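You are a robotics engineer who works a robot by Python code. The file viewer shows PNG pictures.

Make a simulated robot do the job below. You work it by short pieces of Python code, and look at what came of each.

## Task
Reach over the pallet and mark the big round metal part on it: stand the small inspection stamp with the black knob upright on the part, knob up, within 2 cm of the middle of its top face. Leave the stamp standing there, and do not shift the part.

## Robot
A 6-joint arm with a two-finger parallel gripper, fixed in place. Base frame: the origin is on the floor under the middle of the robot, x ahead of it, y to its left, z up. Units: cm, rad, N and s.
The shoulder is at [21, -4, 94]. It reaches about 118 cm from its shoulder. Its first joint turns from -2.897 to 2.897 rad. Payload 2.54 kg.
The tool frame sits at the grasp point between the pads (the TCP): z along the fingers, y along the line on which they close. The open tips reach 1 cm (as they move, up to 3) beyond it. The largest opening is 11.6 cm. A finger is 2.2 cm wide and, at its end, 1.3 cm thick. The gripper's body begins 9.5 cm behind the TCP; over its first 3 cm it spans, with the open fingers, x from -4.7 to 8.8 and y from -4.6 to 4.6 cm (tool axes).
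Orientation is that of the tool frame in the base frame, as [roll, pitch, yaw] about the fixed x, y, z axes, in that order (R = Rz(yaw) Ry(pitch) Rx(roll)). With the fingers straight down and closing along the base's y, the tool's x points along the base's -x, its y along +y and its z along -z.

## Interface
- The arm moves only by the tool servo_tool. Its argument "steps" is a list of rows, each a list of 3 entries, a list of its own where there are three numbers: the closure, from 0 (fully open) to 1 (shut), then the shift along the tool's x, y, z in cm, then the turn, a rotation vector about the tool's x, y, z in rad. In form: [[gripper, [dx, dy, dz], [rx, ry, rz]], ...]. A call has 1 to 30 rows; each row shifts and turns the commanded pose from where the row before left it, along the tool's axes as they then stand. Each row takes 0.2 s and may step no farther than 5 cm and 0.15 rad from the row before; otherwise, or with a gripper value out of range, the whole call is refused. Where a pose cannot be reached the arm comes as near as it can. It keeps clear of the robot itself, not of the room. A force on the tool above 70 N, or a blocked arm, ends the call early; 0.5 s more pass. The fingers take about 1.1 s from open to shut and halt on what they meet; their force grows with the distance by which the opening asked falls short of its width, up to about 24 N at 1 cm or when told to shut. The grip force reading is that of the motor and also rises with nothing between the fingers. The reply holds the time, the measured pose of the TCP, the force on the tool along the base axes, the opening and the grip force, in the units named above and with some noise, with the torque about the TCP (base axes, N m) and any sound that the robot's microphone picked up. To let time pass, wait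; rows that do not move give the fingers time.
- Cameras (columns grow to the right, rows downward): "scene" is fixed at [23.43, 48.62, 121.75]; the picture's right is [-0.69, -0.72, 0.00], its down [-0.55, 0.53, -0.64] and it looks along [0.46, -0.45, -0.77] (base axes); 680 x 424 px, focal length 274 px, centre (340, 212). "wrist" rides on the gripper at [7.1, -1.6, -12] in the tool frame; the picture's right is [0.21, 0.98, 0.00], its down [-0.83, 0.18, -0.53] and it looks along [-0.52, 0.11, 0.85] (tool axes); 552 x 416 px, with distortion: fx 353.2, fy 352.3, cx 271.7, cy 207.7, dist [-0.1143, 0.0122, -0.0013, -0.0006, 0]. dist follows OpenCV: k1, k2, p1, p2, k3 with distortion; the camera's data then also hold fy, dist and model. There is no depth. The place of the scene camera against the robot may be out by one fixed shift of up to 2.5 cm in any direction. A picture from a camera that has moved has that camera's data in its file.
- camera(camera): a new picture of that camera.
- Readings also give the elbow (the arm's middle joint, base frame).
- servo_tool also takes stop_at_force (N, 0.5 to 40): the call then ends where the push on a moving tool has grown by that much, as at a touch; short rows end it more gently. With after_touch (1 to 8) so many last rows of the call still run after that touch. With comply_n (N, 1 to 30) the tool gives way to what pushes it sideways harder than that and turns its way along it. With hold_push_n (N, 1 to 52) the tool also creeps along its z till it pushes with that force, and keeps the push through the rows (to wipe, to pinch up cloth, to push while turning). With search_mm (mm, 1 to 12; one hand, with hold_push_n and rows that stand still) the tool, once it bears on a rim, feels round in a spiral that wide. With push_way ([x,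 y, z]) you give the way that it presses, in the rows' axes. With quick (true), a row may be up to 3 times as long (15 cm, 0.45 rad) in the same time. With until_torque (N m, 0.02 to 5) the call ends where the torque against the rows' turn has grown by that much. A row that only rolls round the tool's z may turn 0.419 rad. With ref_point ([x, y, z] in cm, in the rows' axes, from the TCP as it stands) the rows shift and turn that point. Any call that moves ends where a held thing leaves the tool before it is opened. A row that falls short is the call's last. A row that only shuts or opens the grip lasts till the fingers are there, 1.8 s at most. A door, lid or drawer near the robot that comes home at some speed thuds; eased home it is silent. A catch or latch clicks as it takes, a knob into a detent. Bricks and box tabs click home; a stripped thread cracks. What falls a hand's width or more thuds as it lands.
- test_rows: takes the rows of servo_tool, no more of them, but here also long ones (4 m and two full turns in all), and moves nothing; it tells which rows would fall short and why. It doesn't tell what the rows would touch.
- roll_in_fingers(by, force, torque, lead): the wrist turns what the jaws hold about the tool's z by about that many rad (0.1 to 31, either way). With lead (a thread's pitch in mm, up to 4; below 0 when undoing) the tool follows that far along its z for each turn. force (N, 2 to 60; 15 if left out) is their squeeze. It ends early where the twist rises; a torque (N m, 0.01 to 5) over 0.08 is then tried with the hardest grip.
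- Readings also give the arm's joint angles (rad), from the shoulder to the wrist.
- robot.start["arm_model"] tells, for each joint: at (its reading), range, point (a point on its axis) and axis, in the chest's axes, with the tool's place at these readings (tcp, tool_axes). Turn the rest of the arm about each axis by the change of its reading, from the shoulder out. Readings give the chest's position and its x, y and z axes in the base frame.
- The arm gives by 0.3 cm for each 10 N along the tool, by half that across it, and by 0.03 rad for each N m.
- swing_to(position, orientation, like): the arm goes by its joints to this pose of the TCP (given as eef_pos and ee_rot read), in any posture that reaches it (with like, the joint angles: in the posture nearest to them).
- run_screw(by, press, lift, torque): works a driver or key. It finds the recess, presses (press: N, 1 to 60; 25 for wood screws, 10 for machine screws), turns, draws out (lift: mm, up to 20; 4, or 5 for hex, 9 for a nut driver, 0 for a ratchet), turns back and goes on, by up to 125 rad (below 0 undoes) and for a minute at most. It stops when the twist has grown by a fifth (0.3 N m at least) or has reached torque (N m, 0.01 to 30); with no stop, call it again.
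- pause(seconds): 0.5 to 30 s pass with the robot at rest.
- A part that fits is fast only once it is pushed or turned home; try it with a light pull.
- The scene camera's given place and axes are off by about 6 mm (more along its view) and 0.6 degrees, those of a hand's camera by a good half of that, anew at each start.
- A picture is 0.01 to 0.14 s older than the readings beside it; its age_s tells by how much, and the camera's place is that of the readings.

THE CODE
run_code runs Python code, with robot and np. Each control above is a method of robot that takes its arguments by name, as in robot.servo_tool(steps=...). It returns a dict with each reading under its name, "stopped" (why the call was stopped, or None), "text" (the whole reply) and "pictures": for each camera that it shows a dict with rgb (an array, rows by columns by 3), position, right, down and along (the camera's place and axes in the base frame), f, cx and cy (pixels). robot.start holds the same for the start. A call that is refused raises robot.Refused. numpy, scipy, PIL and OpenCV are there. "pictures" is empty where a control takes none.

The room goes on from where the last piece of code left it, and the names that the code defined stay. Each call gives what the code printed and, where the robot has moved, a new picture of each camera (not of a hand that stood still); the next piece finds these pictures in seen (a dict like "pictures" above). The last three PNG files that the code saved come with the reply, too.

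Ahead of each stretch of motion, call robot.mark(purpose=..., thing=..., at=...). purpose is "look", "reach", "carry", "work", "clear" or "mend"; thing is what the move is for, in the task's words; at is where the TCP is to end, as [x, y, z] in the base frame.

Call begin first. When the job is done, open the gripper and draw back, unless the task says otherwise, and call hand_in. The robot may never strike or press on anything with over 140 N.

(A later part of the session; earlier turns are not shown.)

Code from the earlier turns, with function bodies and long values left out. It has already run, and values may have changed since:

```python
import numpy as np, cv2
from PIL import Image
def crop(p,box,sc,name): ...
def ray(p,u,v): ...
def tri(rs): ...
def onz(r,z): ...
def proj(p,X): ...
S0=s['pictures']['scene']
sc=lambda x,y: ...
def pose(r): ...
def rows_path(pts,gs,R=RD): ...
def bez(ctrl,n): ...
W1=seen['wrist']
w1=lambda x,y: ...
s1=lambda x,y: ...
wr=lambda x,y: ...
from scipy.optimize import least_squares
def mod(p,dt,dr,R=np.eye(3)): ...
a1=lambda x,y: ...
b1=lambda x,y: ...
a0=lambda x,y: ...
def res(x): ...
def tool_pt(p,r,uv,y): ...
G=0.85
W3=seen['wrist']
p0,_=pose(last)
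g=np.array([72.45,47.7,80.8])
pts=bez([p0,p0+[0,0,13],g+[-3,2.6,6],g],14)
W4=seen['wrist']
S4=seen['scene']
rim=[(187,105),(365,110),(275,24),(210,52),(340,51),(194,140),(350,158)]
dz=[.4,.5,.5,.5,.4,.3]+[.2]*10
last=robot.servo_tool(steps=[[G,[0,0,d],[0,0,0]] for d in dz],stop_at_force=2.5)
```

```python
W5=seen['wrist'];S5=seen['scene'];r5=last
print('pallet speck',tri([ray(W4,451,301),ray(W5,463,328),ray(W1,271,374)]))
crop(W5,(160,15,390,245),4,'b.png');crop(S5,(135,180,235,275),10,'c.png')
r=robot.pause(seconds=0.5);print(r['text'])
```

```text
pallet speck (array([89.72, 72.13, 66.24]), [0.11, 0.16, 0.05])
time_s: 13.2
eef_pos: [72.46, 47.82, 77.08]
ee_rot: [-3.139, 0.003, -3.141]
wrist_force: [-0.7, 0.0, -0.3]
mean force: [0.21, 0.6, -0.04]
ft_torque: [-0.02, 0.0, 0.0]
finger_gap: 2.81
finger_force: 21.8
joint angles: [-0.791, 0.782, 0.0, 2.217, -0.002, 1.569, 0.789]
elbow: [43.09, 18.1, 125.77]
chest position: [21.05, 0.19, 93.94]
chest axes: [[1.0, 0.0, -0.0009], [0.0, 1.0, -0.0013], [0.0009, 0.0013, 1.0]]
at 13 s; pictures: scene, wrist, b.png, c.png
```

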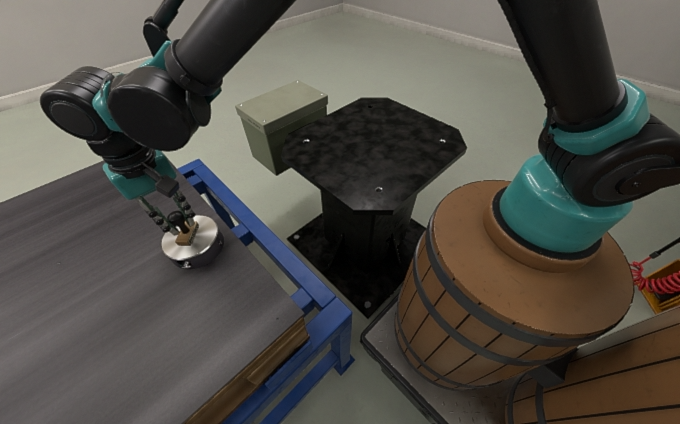

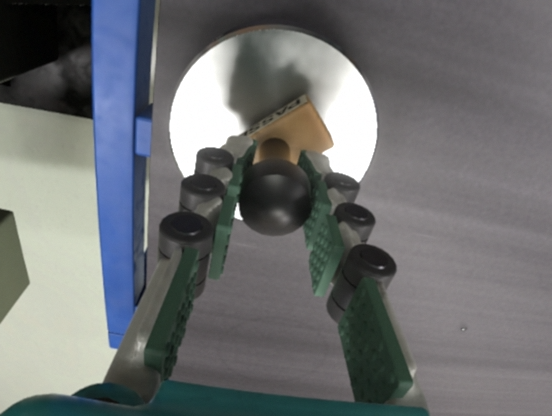

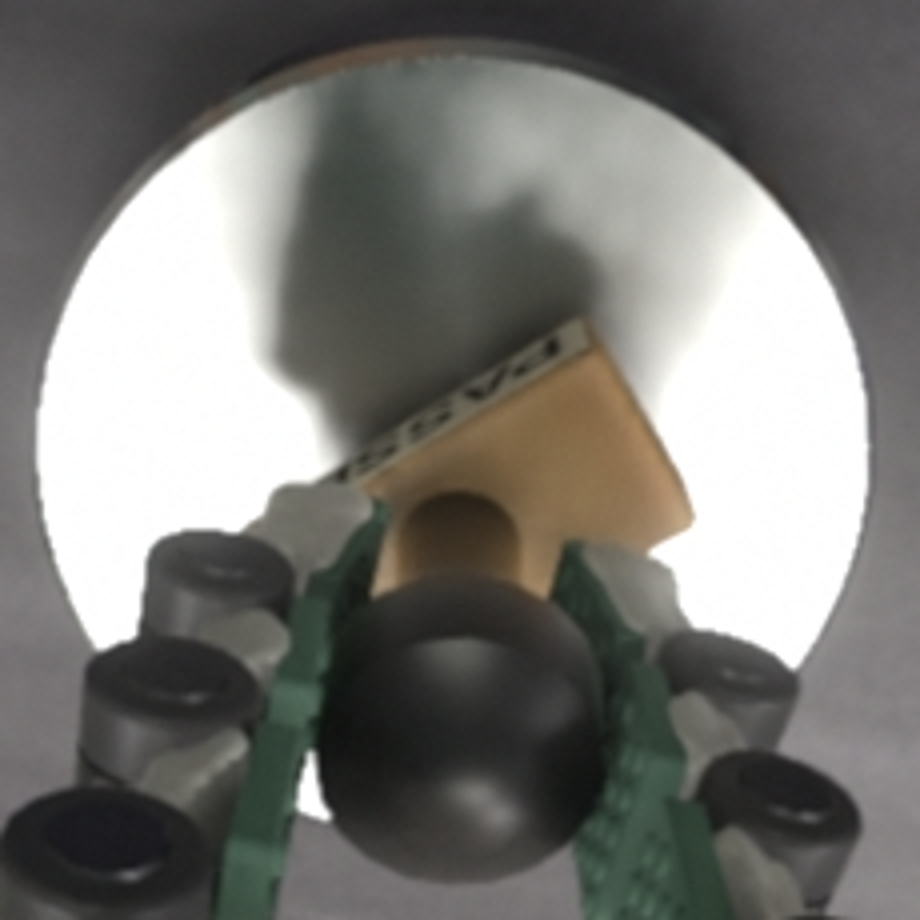

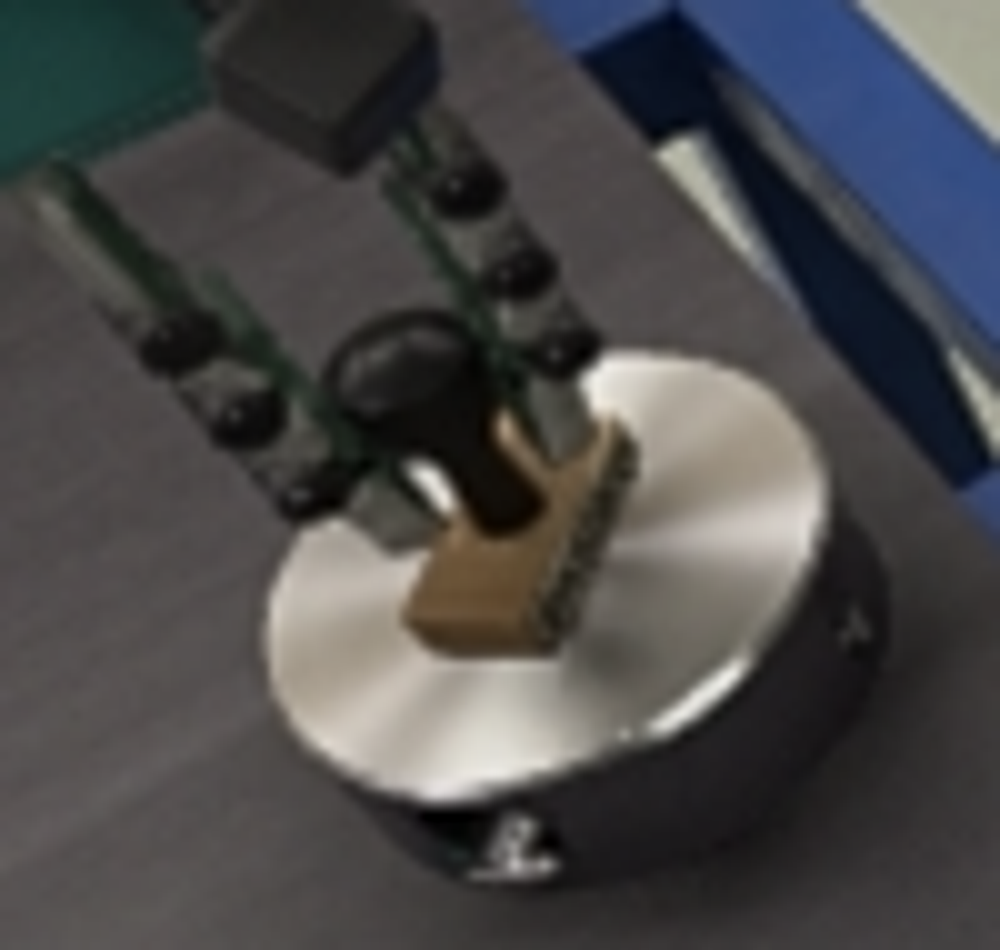

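```python
p0,_=pose(last);g=p0+[0,0,14]
robot.mark(purpose="clear",thing="inspection stamp",at=g.tolist())
rows=[[c,[0,0,0],[0,0,0]] for c in(.77,.71,.62,.5,.38)]+rows_path(bez([p0,g],8),[.26,.14,.02,0,0,0,0,0])
last=robot.servo_tool(steps=rows);print(last['text'])
```

```text
time_s: 17.1
eef_pos: [72.31, 47.9, 91.09]
ee_rot: [-3.137, 0.003, -3.141]
wrist_force: [-0.2, -0.1, -0.3]
ft_torque: [0.0, -0.05, 0.0]
finger_gap: 11.59
finger_force: 0.0
joint angles: [-0.791, 0.625, 0.0, 1.941, -0.003, 1.571, 0.791]
elbow: [39.3, 14.6, 130.07]
joints allow a turn about the tool's z of: [2.094, -3.665]
chest position: [21.13, 0.09, 93.82]
chest axes: [[1.0, 0.0, -0.0008], [0.0, 1.0, -0.0012], [0.0008, 0.0012, 1.0]]
at 17 s; pictures: scene, wrist
```

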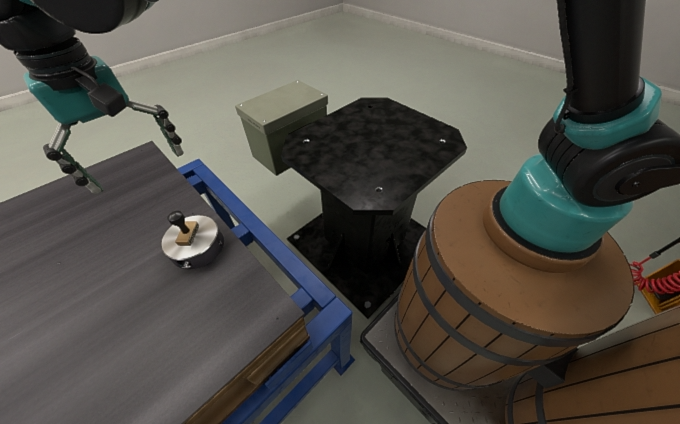

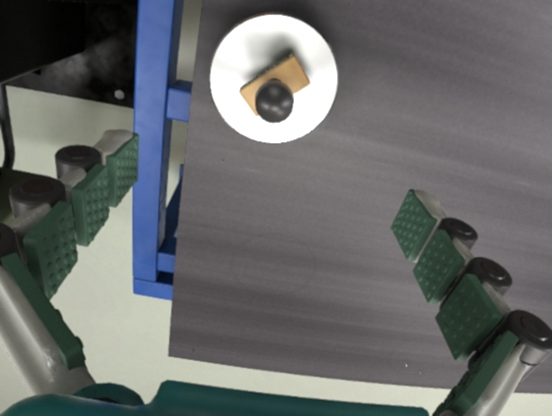

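```python
W6=seen['wrist'];S6=seen['scene']
im=np.asarray(W6['rgb']).astype(np.uint8);m=np.zeros(im.shape[:2],np.uint8);m[5:150,205:345]=(im[5:150,205:345].min(2)>190)
c=max(cv2.findContours(m,cv2.RETR_EXTERNAL,cv2.CHAIN_APPROX_NONE)[0],key=len);h=cv2.convexHull(c)[:,0]
P=np.array([onz(ray(W6,*q),70.45)[:2] for q in h]);f2=least_squares(lambda x:np.linalg.norm(P-x[:2],axis=1)-x[2],[72,48,5])
b=(onz(ray(W6,239.5,91),71.9)+onz(ray(W6,310,82),71.9))/2
print('part',f2.x.round(2),'base',b,'knob',onz(ray(W6,274,102),76.7),'off',np.linalg.norm(b[:2]-f2.x[:2]))
A=np.hstack([np.asarray(S0['rgb'])[200:280,150:235],np.asarray(S6['rgb'])[200:280,150:235]]).astype(np.uint8)
Image.fromarray(A).resize((170*7,80*7),Image.BICUBIC).save('a.png')
```

```text
part [72.33 48.05  5.77] base [72.255 48.15  71.9  ] knob [72.32 48.1  76.7 ] off 0.12472105525195368
at 17 s; pictures: a.png
```

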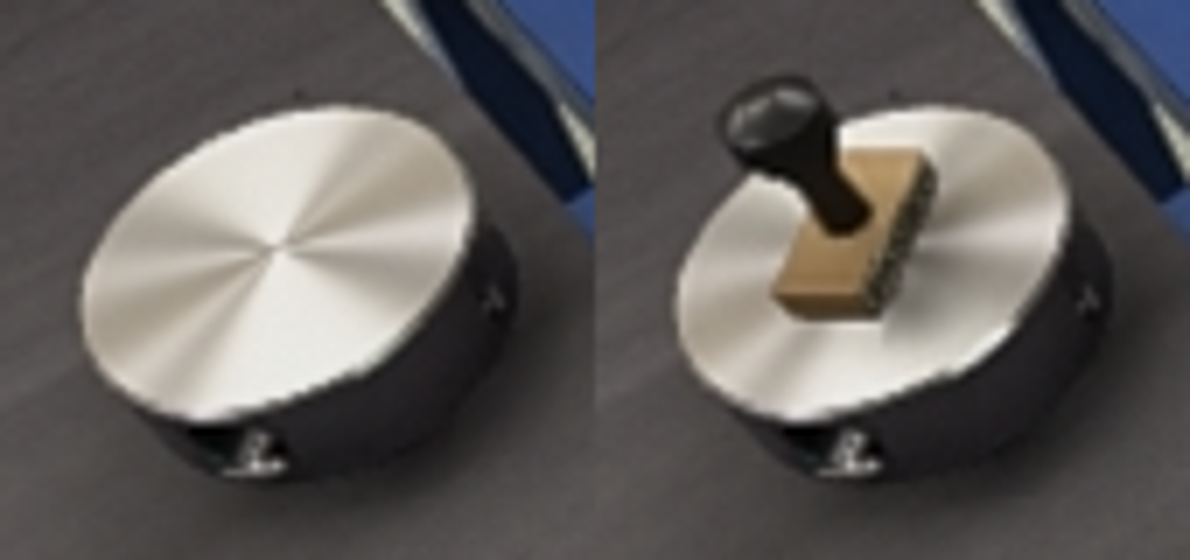

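Request:
hand_in()

```text
Handed in.
```

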